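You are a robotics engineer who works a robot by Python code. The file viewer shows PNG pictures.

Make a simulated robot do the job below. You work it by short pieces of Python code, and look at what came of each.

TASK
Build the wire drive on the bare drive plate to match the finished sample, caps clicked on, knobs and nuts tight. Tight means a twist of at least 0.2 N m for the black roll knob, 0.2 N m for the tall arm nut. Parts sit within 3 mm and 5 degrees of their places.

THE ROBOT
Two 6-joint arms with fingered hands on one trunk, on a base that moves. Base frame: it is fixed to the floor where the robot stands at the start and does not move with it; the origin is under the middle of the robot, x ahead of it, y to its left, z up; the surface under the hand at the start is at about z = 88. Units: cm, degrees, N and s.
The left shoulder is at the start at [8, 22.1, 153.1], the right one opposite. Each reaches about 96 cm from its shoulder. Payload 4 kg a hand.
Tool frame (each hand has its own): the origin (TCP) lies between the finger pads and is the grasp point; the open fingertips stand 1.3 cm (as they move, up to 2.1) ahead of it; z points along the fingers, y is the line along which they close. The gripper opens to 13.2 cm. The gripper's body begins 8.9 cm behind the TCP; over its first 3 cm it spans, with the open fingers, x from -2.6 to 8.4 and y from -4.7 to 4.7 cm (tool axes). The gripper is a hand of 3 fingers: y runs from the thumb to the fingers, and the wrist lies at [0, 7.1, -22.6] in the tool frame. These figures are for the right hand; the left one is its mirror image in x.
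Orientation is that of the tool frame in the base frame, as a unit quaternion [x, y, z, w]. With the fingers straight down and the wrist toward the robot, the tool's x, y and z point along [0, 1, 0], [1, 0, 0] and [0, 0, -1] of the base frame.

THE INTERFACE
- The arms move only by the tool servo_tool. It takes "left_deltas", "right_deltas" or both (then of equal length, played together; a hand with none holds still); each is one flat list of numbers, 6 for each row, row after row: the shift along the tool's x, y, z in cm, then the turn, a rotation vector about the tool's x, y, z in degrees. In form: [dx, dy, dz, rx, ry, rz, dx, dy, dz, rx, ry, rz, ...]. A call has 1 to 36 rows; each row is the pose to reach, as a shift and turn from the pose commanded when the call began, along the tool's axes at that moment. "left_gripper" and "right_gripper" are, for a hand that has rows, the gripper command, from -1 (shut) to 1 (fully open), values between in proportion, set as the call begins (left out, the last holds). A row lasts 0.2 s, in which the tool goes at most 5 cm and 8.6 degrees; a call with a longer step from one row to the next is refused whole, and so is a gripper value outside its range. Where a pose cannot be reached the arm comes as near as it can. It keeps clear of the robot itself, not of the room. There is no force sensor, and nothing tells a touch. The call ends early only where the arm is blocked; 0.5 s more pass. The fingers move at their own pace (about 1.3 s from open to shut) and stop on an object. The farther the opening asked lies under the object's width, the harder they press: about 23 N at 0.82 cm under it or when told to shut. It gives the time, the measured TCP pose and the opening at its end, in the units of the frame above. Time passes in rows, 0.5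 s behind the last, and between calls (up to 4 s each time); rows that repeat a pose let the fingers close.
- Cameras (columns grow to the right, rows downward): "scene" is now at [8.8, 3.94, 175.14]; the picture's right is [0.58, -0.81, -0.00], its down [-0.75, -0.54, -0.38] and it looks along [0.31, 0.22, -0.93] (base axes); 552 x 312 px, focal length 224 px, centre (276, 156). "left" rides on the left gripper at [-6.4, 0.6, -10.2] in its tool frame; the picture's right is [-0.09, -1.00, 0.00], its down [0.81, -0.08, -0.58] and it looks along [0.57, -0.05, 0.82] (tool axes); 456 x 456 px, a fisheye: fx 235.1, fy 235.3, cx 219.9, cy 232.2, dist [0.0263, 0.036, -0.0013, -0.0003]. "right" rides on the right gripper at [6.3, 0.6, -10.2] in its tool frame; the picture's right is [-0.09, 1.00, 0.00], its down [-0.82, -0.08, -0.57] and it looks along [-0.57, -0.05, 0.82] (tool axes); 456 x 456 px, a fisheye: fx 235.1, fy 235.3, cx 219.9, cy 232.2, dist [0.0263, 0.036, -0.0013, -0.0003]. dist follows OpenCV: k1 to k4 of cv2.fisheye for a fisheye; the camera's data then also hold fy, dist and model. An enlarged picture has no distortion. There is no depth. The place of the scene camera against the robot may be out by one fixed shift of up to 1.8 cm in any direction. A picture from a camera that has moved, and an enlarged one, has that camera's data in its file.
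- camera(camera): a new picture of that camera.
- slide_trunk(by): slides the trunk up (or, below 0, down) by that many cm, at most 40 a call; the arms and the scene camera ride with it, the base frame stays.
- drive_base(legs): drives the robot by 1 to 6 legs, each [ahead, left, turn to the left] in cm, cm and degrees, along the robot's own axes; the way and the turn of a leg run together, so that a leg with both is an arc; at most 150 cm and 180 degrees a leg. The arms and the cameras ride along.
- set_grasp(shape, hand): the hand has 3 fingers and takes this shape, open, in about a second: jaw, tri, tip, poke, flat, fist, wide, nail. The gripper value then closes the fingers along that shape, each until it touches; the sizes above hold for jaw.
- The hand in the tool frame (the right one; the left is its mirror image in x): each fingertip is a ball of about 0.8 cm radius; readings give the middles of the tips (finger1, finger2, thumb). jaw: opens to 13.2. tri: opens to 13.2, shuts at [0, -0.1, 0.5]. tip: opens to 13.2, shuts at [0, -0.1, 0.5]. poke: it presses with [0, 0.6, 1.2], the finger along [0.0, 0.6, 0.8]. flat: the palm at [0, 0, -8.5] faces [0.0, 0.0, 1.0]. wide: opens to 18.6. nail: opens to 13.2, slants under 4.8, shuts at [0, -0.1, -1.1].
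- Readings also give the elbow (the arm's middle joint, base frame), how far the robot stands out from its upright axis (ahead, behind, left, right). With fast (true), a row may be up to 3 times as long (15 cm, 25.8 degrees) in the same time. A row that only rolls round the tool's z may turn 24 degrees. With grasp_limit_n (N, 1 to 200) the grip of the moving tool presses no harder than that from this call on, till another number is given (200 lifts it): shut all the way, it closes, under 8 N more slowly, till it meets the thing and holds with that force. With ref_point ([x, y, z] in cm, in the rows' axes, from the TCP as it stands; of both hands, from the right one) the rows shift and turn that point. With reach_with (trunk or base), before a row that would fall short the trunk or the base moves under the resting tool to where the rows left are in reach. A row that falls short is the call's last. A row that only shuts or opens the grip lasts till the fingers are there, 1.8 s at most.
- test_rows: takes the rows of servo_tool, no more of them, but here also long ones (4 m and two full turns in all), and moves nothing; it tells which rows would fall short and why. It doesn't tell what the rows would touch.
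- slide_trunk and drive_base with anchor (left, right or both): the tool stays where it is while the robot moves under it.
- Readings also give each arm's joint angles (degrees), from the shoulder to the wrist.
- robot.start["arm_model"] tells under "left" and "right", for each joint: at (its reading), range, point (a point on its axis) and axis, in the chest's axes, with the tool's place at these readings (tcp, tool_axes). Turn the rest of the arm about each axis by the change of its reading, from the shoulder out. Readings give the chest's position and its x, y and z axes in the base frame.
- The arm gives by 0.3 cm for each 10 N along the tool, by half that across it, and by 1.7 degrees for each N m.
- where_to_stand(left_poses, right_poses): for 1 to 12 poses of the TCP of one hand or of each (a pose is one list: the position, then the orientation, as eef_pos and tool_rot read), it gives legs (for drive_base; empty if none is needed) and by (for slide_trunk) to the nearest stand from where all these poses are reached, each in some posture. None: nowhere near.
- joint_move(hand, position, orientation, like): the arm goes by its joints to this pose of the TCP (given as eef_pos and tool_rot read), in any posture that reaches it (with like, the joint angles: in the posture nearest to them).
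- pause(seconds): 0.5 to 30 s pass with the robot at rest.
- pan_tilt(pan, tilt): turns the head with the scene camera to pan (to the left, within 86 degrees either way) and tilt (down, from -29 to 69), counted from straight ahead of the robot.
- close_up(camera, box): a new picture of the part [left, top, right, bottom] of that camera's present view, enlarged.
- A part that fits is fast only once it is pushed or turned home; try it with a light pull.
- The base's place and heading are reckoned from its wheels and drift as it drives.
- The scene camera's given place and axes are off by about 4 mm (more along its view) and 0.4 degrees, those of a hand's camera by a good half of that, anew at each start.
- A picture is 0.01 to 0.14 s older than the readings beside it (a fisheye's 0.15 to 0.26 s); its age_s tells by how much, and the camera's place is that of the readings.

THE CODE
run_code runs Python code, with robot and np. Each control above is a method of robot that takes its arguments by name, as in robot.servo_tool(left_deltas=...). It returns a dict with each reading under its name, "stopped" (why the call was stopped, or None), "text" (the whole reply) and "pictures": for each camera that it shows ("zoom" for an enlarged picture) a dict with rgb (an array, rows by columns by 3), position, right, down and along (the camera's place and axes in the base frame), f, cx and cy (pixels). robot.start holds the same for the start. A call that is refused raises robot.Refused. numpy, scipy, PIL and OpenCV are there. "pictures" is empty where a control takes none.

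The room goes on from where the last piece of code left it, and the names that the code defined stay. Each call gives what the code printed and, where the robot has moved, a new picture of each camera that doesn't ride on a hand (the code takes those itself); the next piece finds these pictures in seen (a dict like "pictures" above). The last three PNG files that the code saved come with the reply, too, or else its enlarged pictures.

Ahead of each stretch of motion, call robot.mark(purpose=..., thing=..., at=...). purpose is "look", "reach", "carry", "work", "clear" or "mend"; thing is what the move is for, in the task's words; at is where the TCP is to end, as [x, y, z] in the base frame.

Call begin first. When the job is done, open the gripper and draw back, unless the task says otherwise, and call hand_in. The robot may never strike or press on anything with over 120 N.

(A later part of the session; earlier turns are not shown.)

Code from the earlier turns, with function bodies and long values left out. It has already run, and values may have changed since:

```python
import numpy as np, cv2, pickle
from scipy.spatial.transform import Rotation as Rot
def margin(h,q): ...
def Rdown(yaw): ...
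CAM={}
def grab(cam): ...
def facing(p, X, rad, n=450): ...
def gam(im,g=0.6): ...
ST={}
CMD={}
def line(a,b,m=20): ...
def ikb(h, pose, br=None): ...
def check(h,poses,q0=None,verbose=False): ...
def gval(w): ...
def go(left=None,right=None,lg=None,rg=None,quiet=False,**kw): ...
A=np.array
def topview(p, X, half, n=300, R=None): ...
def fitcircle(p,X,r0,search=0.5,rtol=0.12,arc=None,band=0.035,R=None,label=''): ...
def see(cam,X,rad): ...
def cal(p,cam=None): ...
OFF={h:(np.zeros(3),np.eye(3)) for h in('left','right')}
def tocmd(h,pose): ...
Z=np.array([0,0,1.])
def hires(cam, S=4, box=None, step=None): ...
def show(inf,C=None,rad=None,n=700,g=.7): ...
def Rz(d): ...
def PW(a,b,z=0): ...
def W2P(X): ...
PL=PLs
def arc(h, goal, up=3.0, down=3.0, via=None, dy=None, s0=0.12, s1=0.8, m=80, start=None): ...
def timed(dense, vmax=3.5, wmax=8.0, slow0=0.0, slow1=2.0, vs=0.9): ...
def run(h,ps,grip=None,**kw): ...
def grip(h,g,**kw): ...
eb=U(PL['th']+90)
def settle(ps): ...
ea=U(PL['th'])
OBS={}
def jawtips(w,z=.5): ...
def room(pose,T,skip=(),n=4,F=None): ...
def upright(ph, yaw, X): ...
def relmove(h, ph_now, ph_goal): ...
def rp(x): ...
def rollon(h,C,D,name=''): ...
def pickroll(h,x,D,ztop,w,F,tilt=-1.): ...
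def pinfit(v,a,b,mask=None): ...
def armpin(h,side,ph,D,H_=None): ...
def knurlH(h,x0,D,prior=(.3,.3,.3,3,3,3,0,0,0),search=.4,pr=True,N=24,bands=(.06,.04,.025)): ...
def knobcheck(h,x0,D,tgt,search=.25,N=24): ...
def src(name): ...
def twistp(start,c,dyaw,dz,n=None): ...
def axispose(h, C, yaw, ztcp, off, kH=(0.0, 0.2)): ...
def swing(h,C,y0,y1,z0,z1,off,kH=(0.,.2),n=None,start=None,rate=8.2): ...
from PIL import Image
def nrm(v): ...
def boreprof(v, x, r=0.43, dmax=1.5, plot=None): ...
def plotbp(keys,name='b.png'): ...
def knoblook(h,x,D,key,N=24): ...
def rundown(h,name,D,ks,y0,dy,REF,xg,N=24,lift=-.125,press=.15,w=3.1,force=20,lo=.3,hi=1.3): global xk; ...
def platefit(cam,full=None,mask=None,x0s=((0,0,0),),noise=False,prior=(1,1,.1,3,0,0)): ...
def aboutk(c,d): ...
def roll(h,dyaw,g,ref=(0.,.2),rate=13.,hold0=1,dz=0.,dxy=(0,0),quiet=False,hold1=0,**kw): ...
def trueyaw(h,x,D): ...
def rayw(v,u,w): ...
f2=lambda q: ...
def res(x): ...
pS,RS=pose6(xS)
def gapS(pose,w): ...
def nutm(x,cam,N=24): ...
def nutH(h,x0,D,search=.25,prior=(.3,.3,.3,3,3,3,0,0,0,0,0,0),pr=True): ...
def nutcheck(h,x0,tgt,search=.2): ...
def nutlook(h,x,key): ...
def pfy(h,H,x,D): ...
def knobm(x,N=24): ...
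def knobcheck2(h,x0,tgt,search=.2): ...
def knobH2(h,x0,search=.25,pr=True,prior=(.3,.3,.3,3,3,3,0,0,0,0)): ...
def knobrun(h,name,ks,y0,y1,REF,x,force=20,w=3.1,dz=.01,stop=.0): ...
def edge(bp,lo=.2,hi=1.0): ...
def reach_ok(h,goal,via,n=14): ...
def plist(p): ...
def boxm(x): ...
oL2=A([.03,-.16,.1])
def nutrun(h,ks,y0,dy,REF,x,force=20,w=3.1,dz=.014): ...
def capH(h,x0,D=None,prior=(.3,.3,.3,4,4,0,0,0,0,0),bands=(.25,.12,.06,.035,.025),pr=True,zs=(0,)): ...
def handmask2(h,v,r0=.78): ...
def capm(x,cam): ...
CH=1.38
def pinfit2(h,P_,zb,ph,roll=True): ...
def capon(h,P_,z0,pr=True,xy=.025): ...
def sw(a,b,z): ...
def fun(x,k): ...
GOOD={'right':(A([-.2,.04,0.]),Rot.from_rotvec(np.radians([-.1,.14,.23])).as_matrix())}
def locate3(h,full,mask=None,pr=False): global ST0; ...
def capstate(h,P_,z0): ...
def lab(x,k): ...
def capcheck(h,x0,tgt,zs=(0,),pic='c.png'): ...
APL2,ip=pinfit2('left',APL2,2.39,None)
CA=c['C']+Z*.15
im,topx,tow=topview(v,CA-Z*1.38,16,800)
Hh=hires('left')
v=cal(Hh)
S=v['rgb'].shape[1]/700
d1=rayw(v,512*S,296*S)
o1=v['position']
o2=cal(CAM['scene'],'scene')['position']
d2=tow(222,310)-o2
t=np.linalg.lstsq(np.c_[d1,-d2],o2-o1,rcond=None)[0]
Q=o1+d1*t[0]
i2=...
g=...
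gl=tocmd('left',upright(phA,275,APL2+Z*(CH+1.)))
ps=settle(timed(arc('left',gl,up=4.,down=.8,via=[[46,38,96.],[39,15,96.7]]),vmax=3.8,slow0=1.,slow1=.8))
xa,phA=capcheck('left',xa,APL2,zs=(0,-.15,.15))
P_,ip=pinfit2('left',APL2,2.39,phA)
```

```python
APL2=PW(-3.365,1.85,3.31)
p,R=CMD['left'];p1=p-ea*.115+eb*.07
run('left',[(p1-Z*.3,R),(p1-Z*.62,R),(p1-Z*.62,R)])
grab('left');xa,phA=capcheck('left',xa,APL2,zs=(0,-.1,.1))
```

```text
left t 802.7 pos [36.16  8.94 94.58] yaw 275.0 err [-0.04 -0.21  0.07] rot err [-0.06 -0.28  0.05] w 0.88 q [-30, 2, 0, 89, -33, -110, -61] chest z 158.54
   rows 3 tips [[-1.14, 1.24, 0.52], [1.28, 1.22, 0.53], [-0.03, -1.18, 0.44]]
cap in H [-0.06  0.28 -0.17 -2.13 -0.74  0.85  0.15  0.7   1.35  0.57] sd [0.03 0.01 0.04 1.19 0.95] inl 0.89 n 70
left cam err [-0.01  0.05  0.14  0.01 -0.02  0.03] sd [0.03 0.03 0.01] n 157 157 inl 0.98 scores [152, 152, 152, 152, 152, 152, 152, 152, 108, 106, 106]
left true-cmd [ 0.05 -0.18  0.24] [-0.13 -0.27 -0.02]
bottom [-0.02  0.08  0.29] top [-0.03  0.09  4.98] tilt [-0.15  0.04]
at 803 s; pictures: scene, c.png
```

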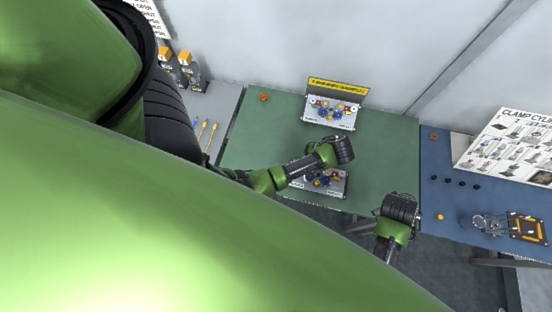

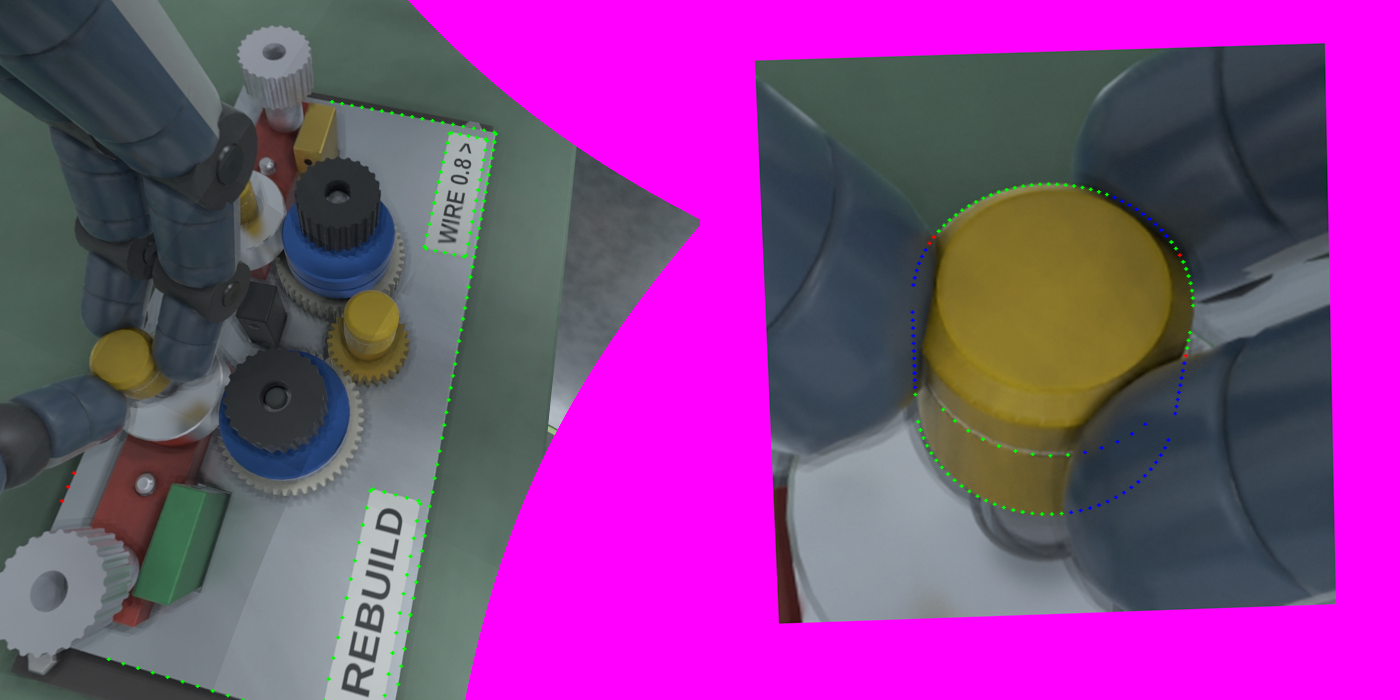

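```python
p,R=CMD['left'];p1=p+ea*.01-eb*.045-Z*.12
run('left',[(p1,R)]+[(p1-Z*d,R) for d in(.2,.42,.64,.64)])
grab('left');xa,phA=capcheck('left',xa,APL2,zs=(0,-.1,.1))
```

```text
left t 803.8 pos [36.33  8.96 93.8 ] yaw 275.0 err [ 0.17 -0.17  0.05] rot err [-0.06 -0.28  0.05] w 0.87 q [-30, 2, 0, 87, -32, -109, -60] chest z 158.54
   rows 5 tips [[-1.14, 1.24, 0.52], [1.2, 1.13, 0.51], [-0.03, -1.18, 0.44]]
cap in H [-0.06  0.28 -0.15 -2.68 -2.5   0.85  0.15  0.7   1.35  0.57] sd [0.03 0.01 0.05 1.65 1.01] inl 0.85 n 65
left cam err [ 0.03 -0.08  0.17 -0.02 -0.07  0.05] sd [0.03 0.03 0.01] n 154 154 inl 0.99 scores [152, 152, 152, 152, 152, 152, 111, 111, 111, 111, 77]
left true-cmd [ 0.14 -0.23  0.25] [-0.16 -0.23 -0.05]
bottom [ 0.03  0.06 -0.43] top [0.05 0.1  4.25] tilt [0.22 1.87]
at 804 s; pictures: scene, c.png
```

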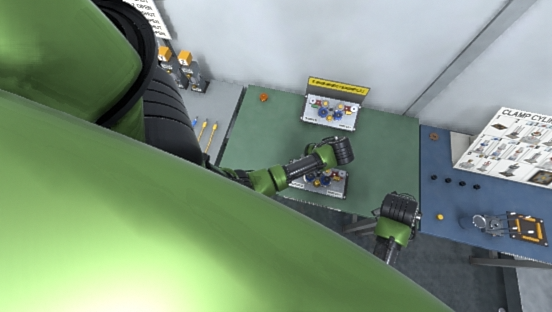

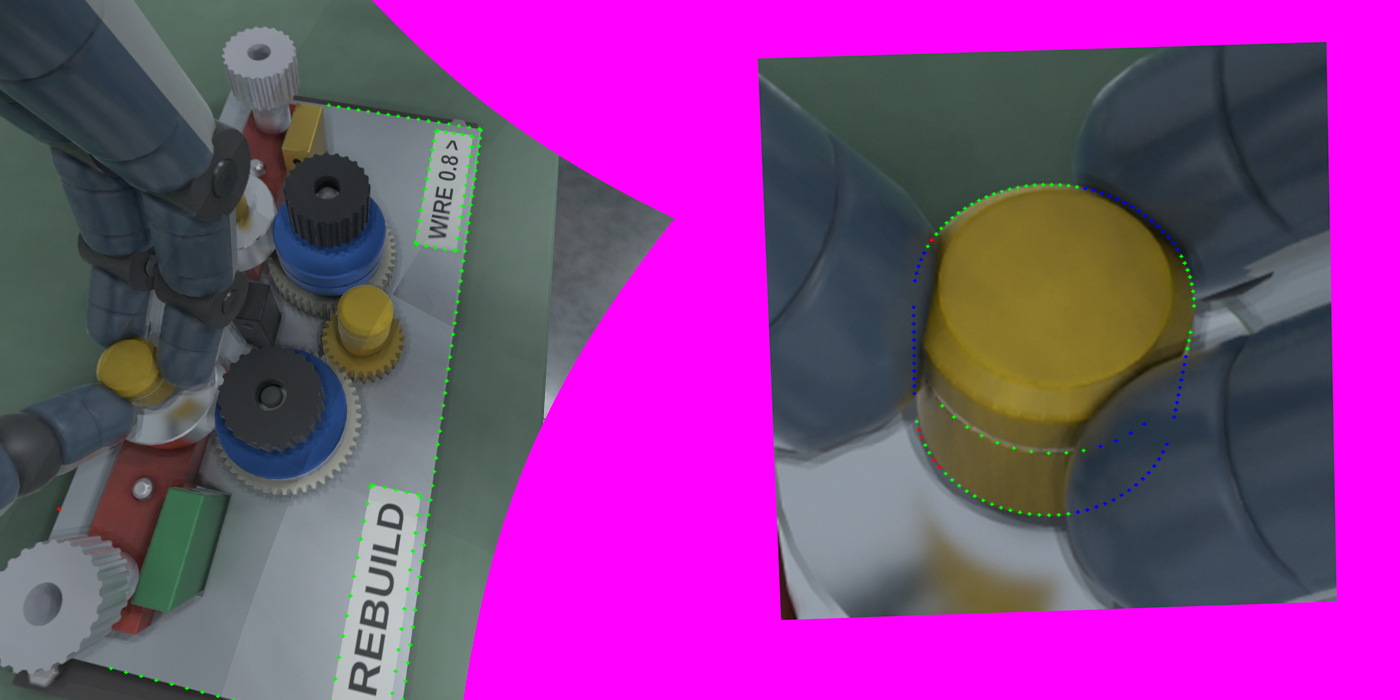

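```python
p,R=CMD['left'];p1=p-ea*.03-eb*.06
robot.mark(purpose="work",thing="yellow cap",at=list(map(float,p-Z*.55)))
run('left',[(p1-Z*d,R) for d in(.12,.25,.35,.6,.9,1.1,1.1)],-1,grasp_limit_n=21)
GOOD['left']=(A([.12,-.22,.45]),Rot.from_rotvec(np.radians([-.16,-.25,-.03])).as_matrix())
x,i=capstate('left',APL2,3.88)
```

```text
left t 805.5 pos [36.11  8.9  93.3 ] yaw 275.0 err [ 0.02 -0.23  0.65] rot err [-0.06 -0.28  0.05] w 0.94 q [-30, 2, 0, 86, -32, -108, -60] chest z 158.57
   rows 7 tips [[-1.16, 1.15, 0.38], [1.23, 1.09, 0.49], [0.03, -1.06, 0.17]]
left cam err [ 0.04 -0.09  0.07 -0.   -0.01  0.03] sd [0.03 0.03 0.01] n 154 154 inl 0.99 scores [152, 152, 152, 152, 152, 152, 117, 117, 117, 79, 74]
left true-cmd [ 0.13 -0.16  0.73] [-0.1  -0.51  0.06]
cap top [0.03 0.   3.84] sd [0.02 0.01 0.03] inl 0.82 in H [-0.02  0.38  0.04] TCP z 3.78
at 806 s; pictures: scene, c.png
```

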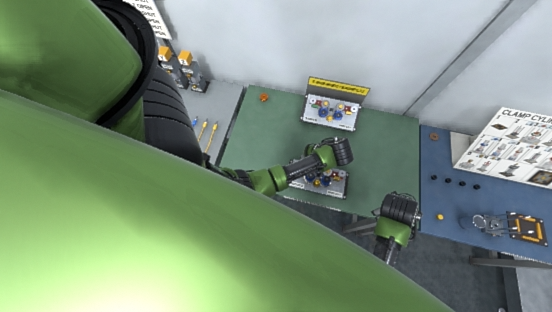

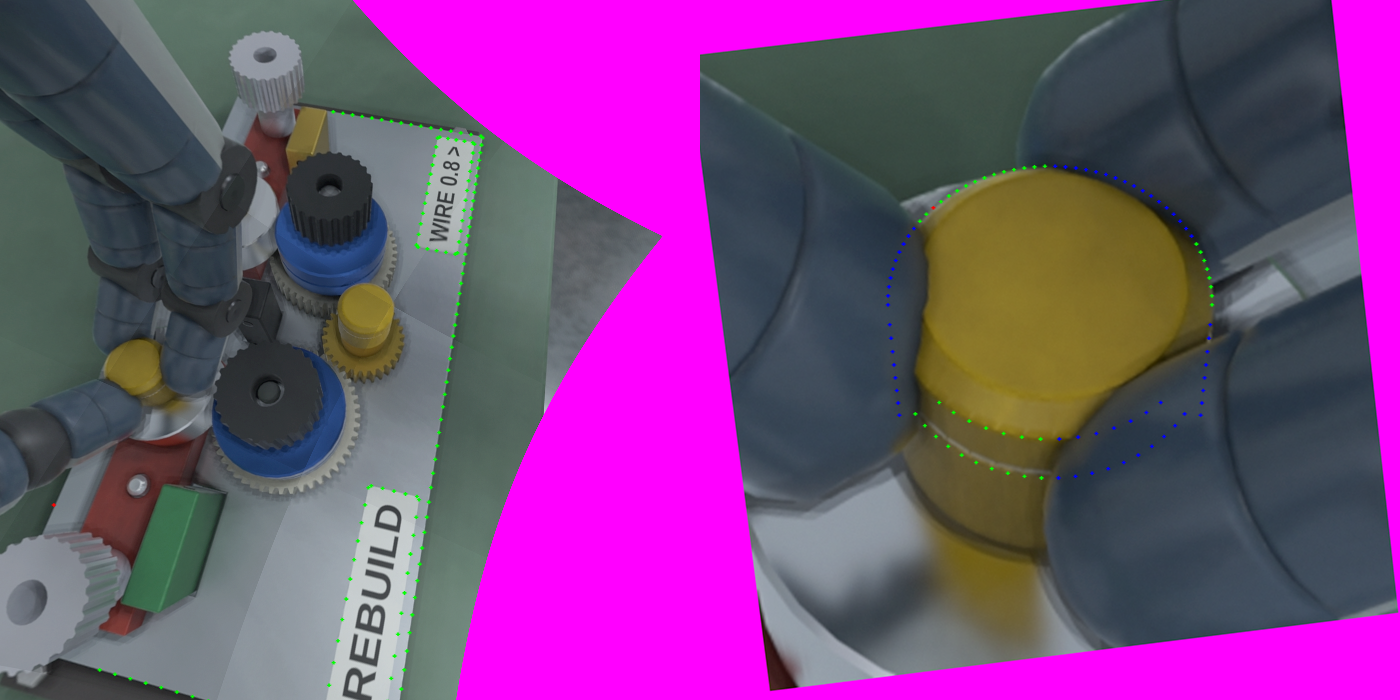

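```python
p,R=CMD['left']
run('left',[(p+Z*d,R) for d in(.3,.6,.82,.93,.93)],-1,grasp_limit_n=10)
GOOD['left']=(A([.12,-.2,0.]),GOOD['left'][1])
x,i=capstate('left',APL2,3.92)
```

```text
left t 806.9 pos [36.2   8.87 93.54] yaw 274.9 err [ 0.11 -0.26 -0.04] rot err [-0.18 -0.17 -0.07] w 0.83 q [-30, 2, 0, 87, -32, -109, -60] chest z 158.5
   rows 5 tips [[-1.14, 1.2, 0.5], [1.24, 1.04, 0.44], [-0.09, -1.21, 0.4]]
left cam err [ 0.04 -0.05  0.1   0.02 -0.02  0.03] sd [0.03 0.03 0.01] n 153 153 inl 1.00 scores [153, 153, 153, 153, 153, 153, 153, 153, 153, 117, 117]
left true-cmd [ 0.12 -0.2   0.01] [-0.14 -0.26 -0.06]
cap top [-0.    0.01  3.87] sd [0.02 0.01 0.04] inl 0.72 in H [-0.04  0.29 -0.13] TCP z 3.99
at 807 s; pictures: scene, c.png
```

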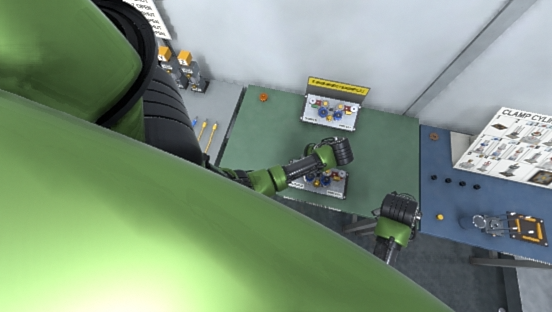

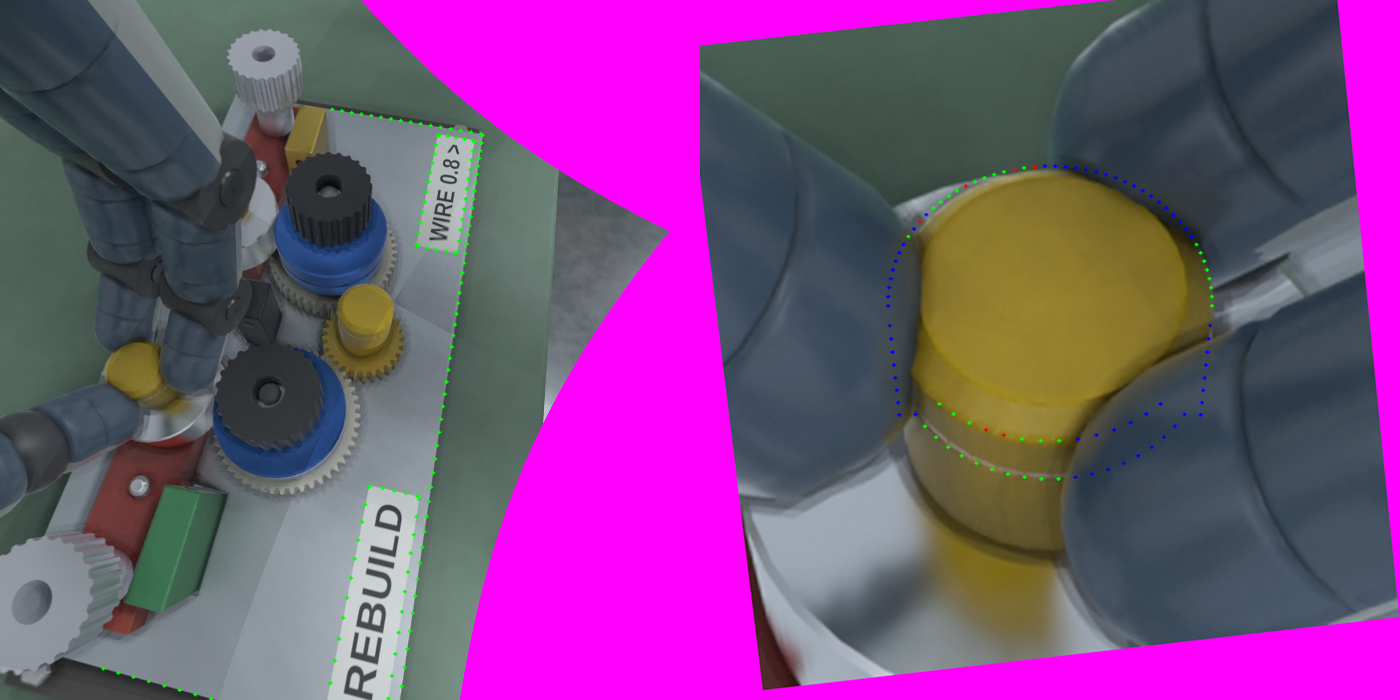

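```python
p,R=CMD['left']
run('left',[(p+Z*.15,R)]*2)
GOOD['left']=(A([.12,-.2,-.08]),GOOD['left'][1])
x,i=capstate('left',APL2,3.92)
```

```text
left t 807.4 pos [36.21  8.88 93.57] yaw 274.9 err [ 0.12 -0.25 -0.16] rot err [-0.18 -0.17 -0.07] w 0.82 q [-30, 2, 0, 87, -32, -109, -60] chest z 158.5
   rows 2 tips [[-1.14, 1.2, 0.5], [1.24, 1.04, 0.44], [-0.09, -1.21, 0.4]]
left cam err [ 0.04 -0.04  0.08  0.03 -0.03  0.04] sd [0.03 0.03 0.01] n 153 153 inl 1.00 scores [152, 152, 152, 152, 152, 152, 152, 116, 116, 116, 82]
left true-cmd [ 0.12 -0.18 -0.13] [-0.15 -0.27 -0.05]
cap top [0.   0.   3.83] sd [0.02 0.01 0.03] inl 0.70 in H [-0.03  0.31 -0.17] TCP z 3.99
at 807 s; pictures: scene, c.png
```

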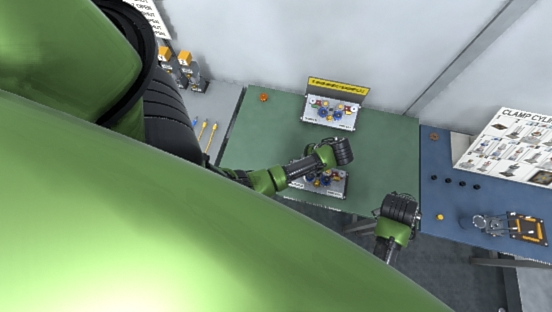

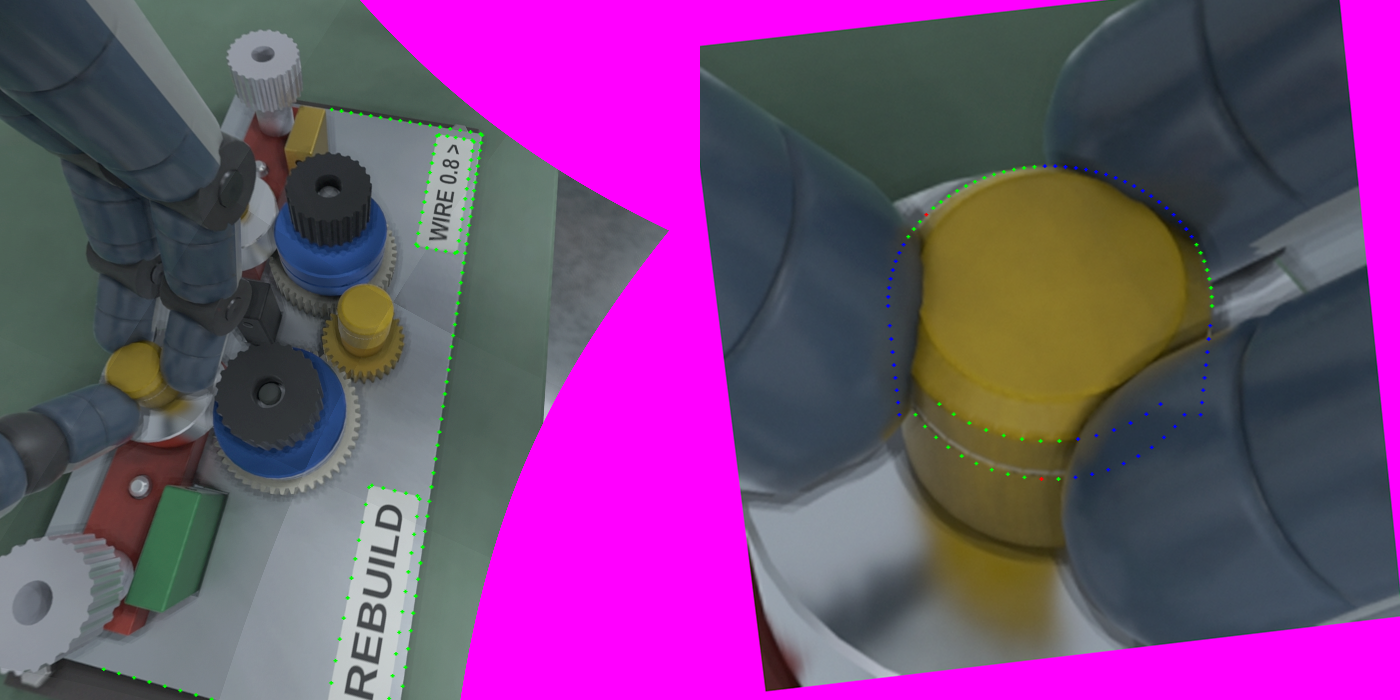

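```python
OBS['capL']=('c',-3.365,1.85,.85,2.4,3.88)
robot.mark(purpose="clear",thing="wire drive",at=[31.,23.,102.])
go(left=[(CMD['left'][0]-Z*.15,CMD['left'][1])],lg=gval(1.9))
goal=(A([31,23,102.]),Rdown(228))
ps=settle(timed(arc('left',goal,up=3.,down=0,via=[[34.5,14,99.5]]),vmax=3.,slow0=1.,slow1=0));print(len(ps),check('left',ps)[0],[room((p+oL2,R),jawtips(1.9),n=1) for p,R in ps[:6]])
run('left',ps[:4],quiet=True) if False else None
run('left',ps)
grab('scene');a=topview(see('scene',PW(0,-1,1.5),14),PW(0,-1,2.),13,900,R=Rz(PL['th']))[0];b=topview(see('scene',sw(0,-1,1.5),14),sw(0,-1,2.),13,900,R=RS)[0]
Image.fromarray(np.vstack([gam(a,.8)[190:710],gam(b,.8)[190:710]])).save('a.png')
Hh=hires('left');Image.fromarray(gam(facing(cal(Hh),PW(0,-1,1.5),13,1100),.8)).save('b.png')
```

```text
left t 808.2 pos [36.14  8.96 93.71] yaw 274.9 err [ 0.05 -0.17  0.13] rot err [-0.18 -0.17 -0.07] w 1.49 q [-30, 2, 0, 87, -32, -109, -60] chest z 158.46
11 2.906686247412196 [[(0.25, 'knobL')], [(0.87, 'knobL')], [(1.91, 'knobL')], [(3.51, 'nutL')], [(4.56, 'nutL')], [(5.36, 'nutL')]]
left t 811.1 pos [ 31.    22.81 102.03] yaw 228.1 err [ 0.   -0.19  0.03] rot err [-0.23 -0.28  0.06] w 1.89 q [-10, -22, 0, 122, -34, -79, -121] chest z 158.61
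   rows 11 tips [[-1.17, 1.85, 0.49], [1.2, 1.68, 0.55], [0.03, -1.79, 0.49]]
at 811 s; pictures: scene, a.png, b.png
```

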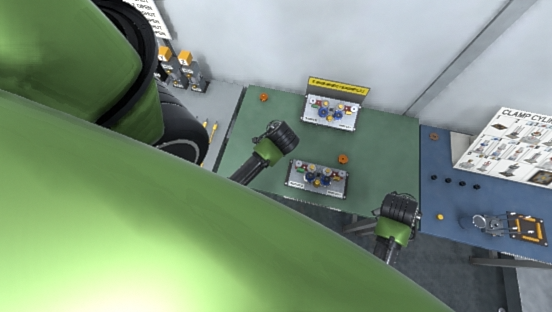

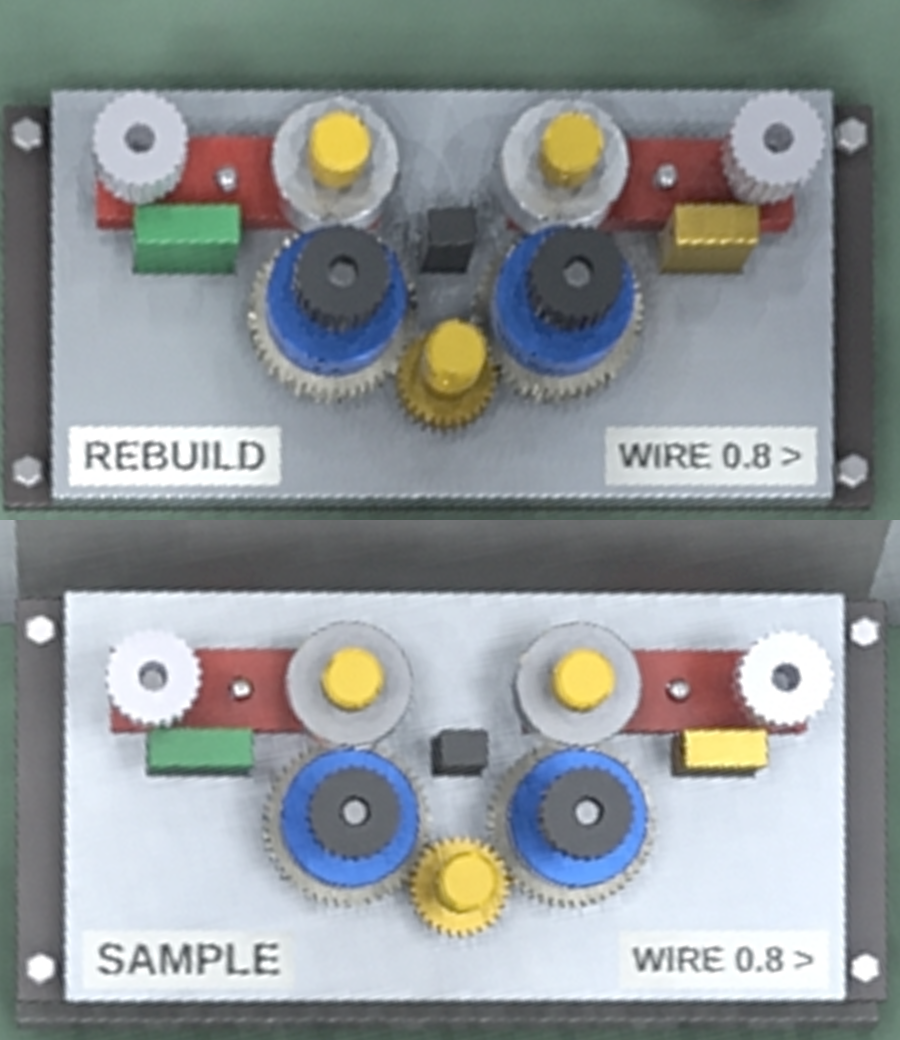

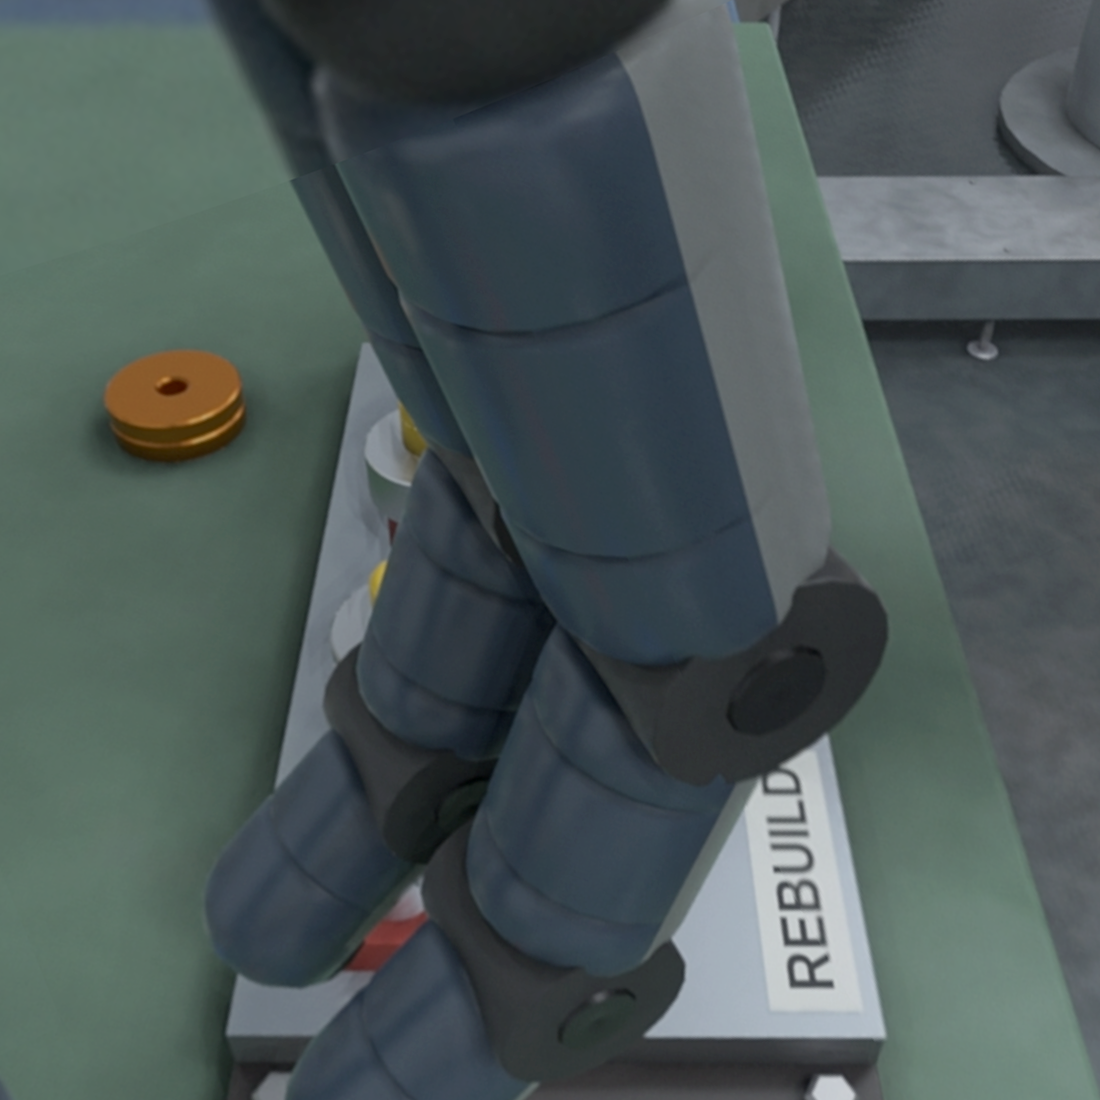

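```python
robot.mark(purpose="clear",thing="wire drive",at=list(map(float,CMD['left'][0])))
go(left=[CMD['left']],right=[CMD['right']],lg=1.,rg=1.)
ims=[]
for h in('left','right'):
    Hh=hires(h);ims.append(gam(facing(cal(Hh),PW(0,-1,1.5),12,800),.8))
Image.fromarray(np.hstack(ims)).save('b.png')
grab('scene');z=robot.close_up(camera='scene',box=[205,70,430,230])['pictures']['zoom'];Image.fromarray(z['rgb']).resize((z['rgb'].shape[1]*2,z['rgb'].shape[0]*2),Image.BICUBIC).save('a.png')
for nm,P_ in(('orangeA',[48.76,-.27,89.28]),('orangeB',[55.05,47.75,89.28])):
    c=fitcircle(see('scene',A(P_),3.),A(P_),2.,.8,.06);print(nm,c['C']-P_,round(c['q'],2))
```

```text
left t 812.3 pos [ 31.01  22.79 102.03] yaw 228.1 err [ 0.01 -0.21  0.03] rot err [-0.23 -0.28  0.06] w 13.16 q [-10, -22, 0, 122, -34, -79, -121] chest z 158.61
right t 812.3 pos [ 33.61 -21.02  99.95] yaw 149.7 err [-0.39 -0.02 -0.05] rot err [-0.08 -0.31 -0.25] w 13.18 q [-10, -20, 0, 117, -27, -67, -136] chest z 158.61
orangeA [-0.03  0.02  0.  ] 0.74
orangeB [-0.1   0.02  0.  ] 0.74
at 812 s; pictures: scene, b.png, a.png
```

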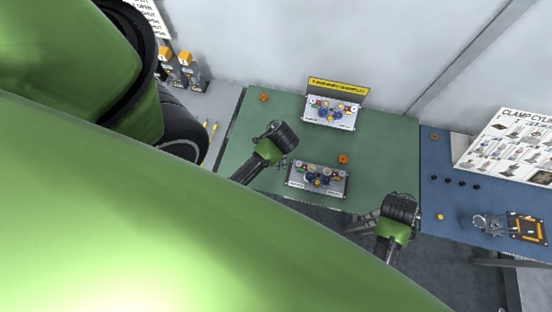

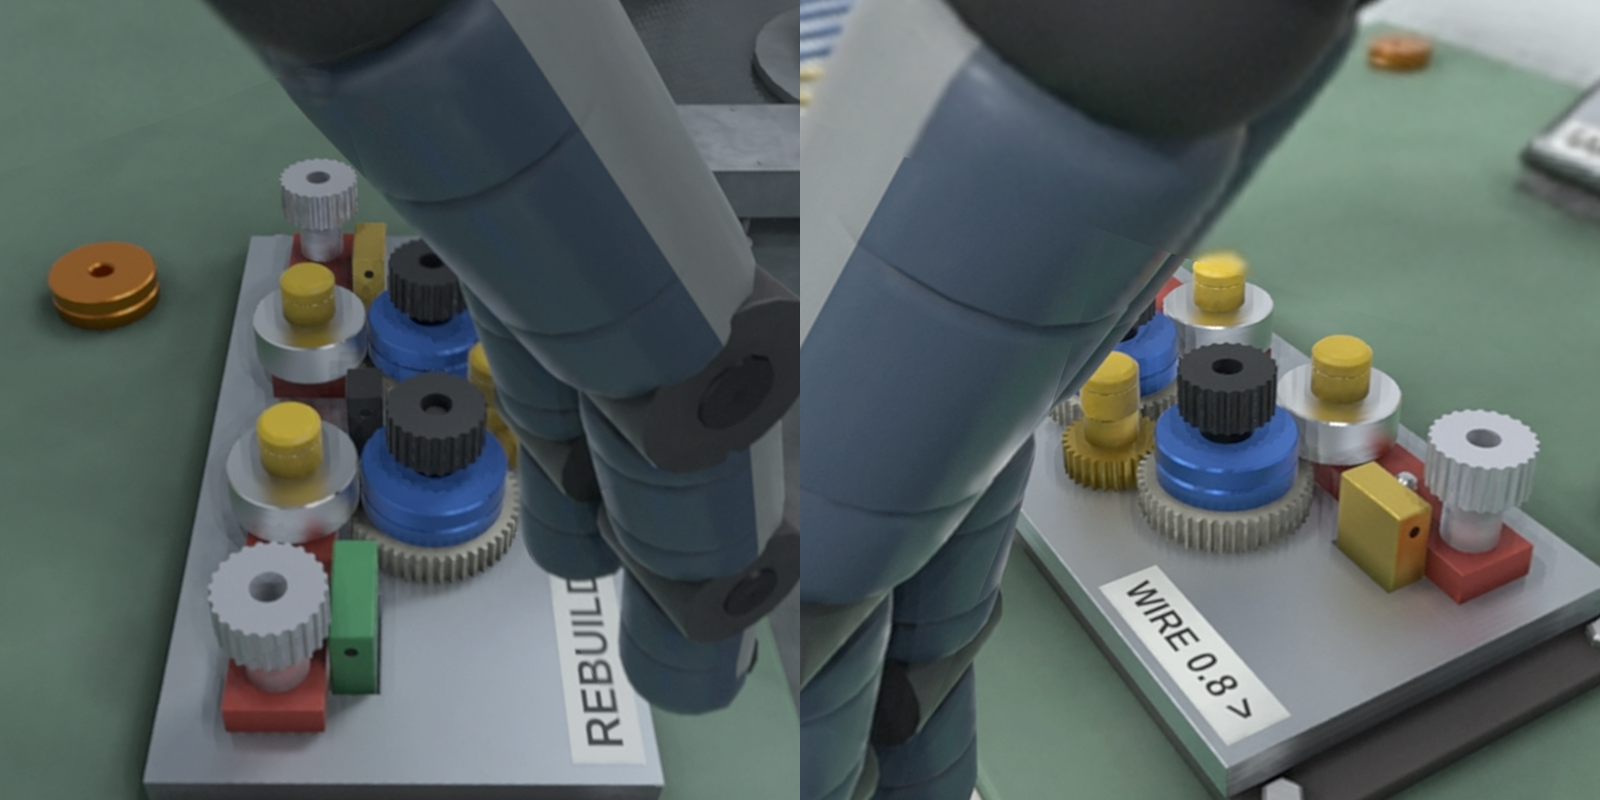

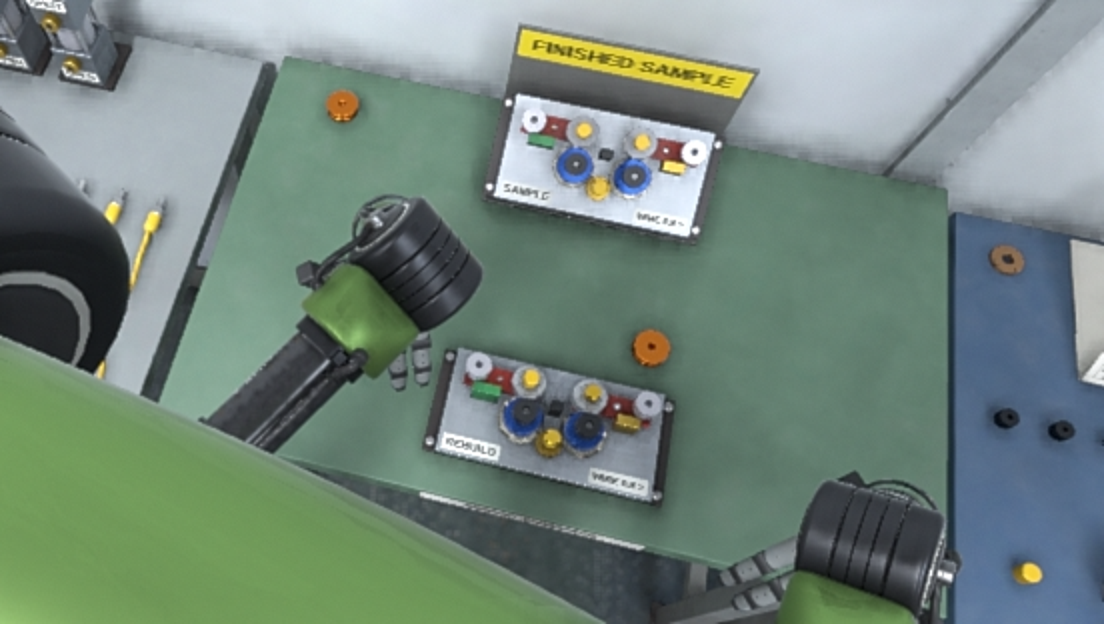

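Request:
hand_in()

```text
Handed in.
```

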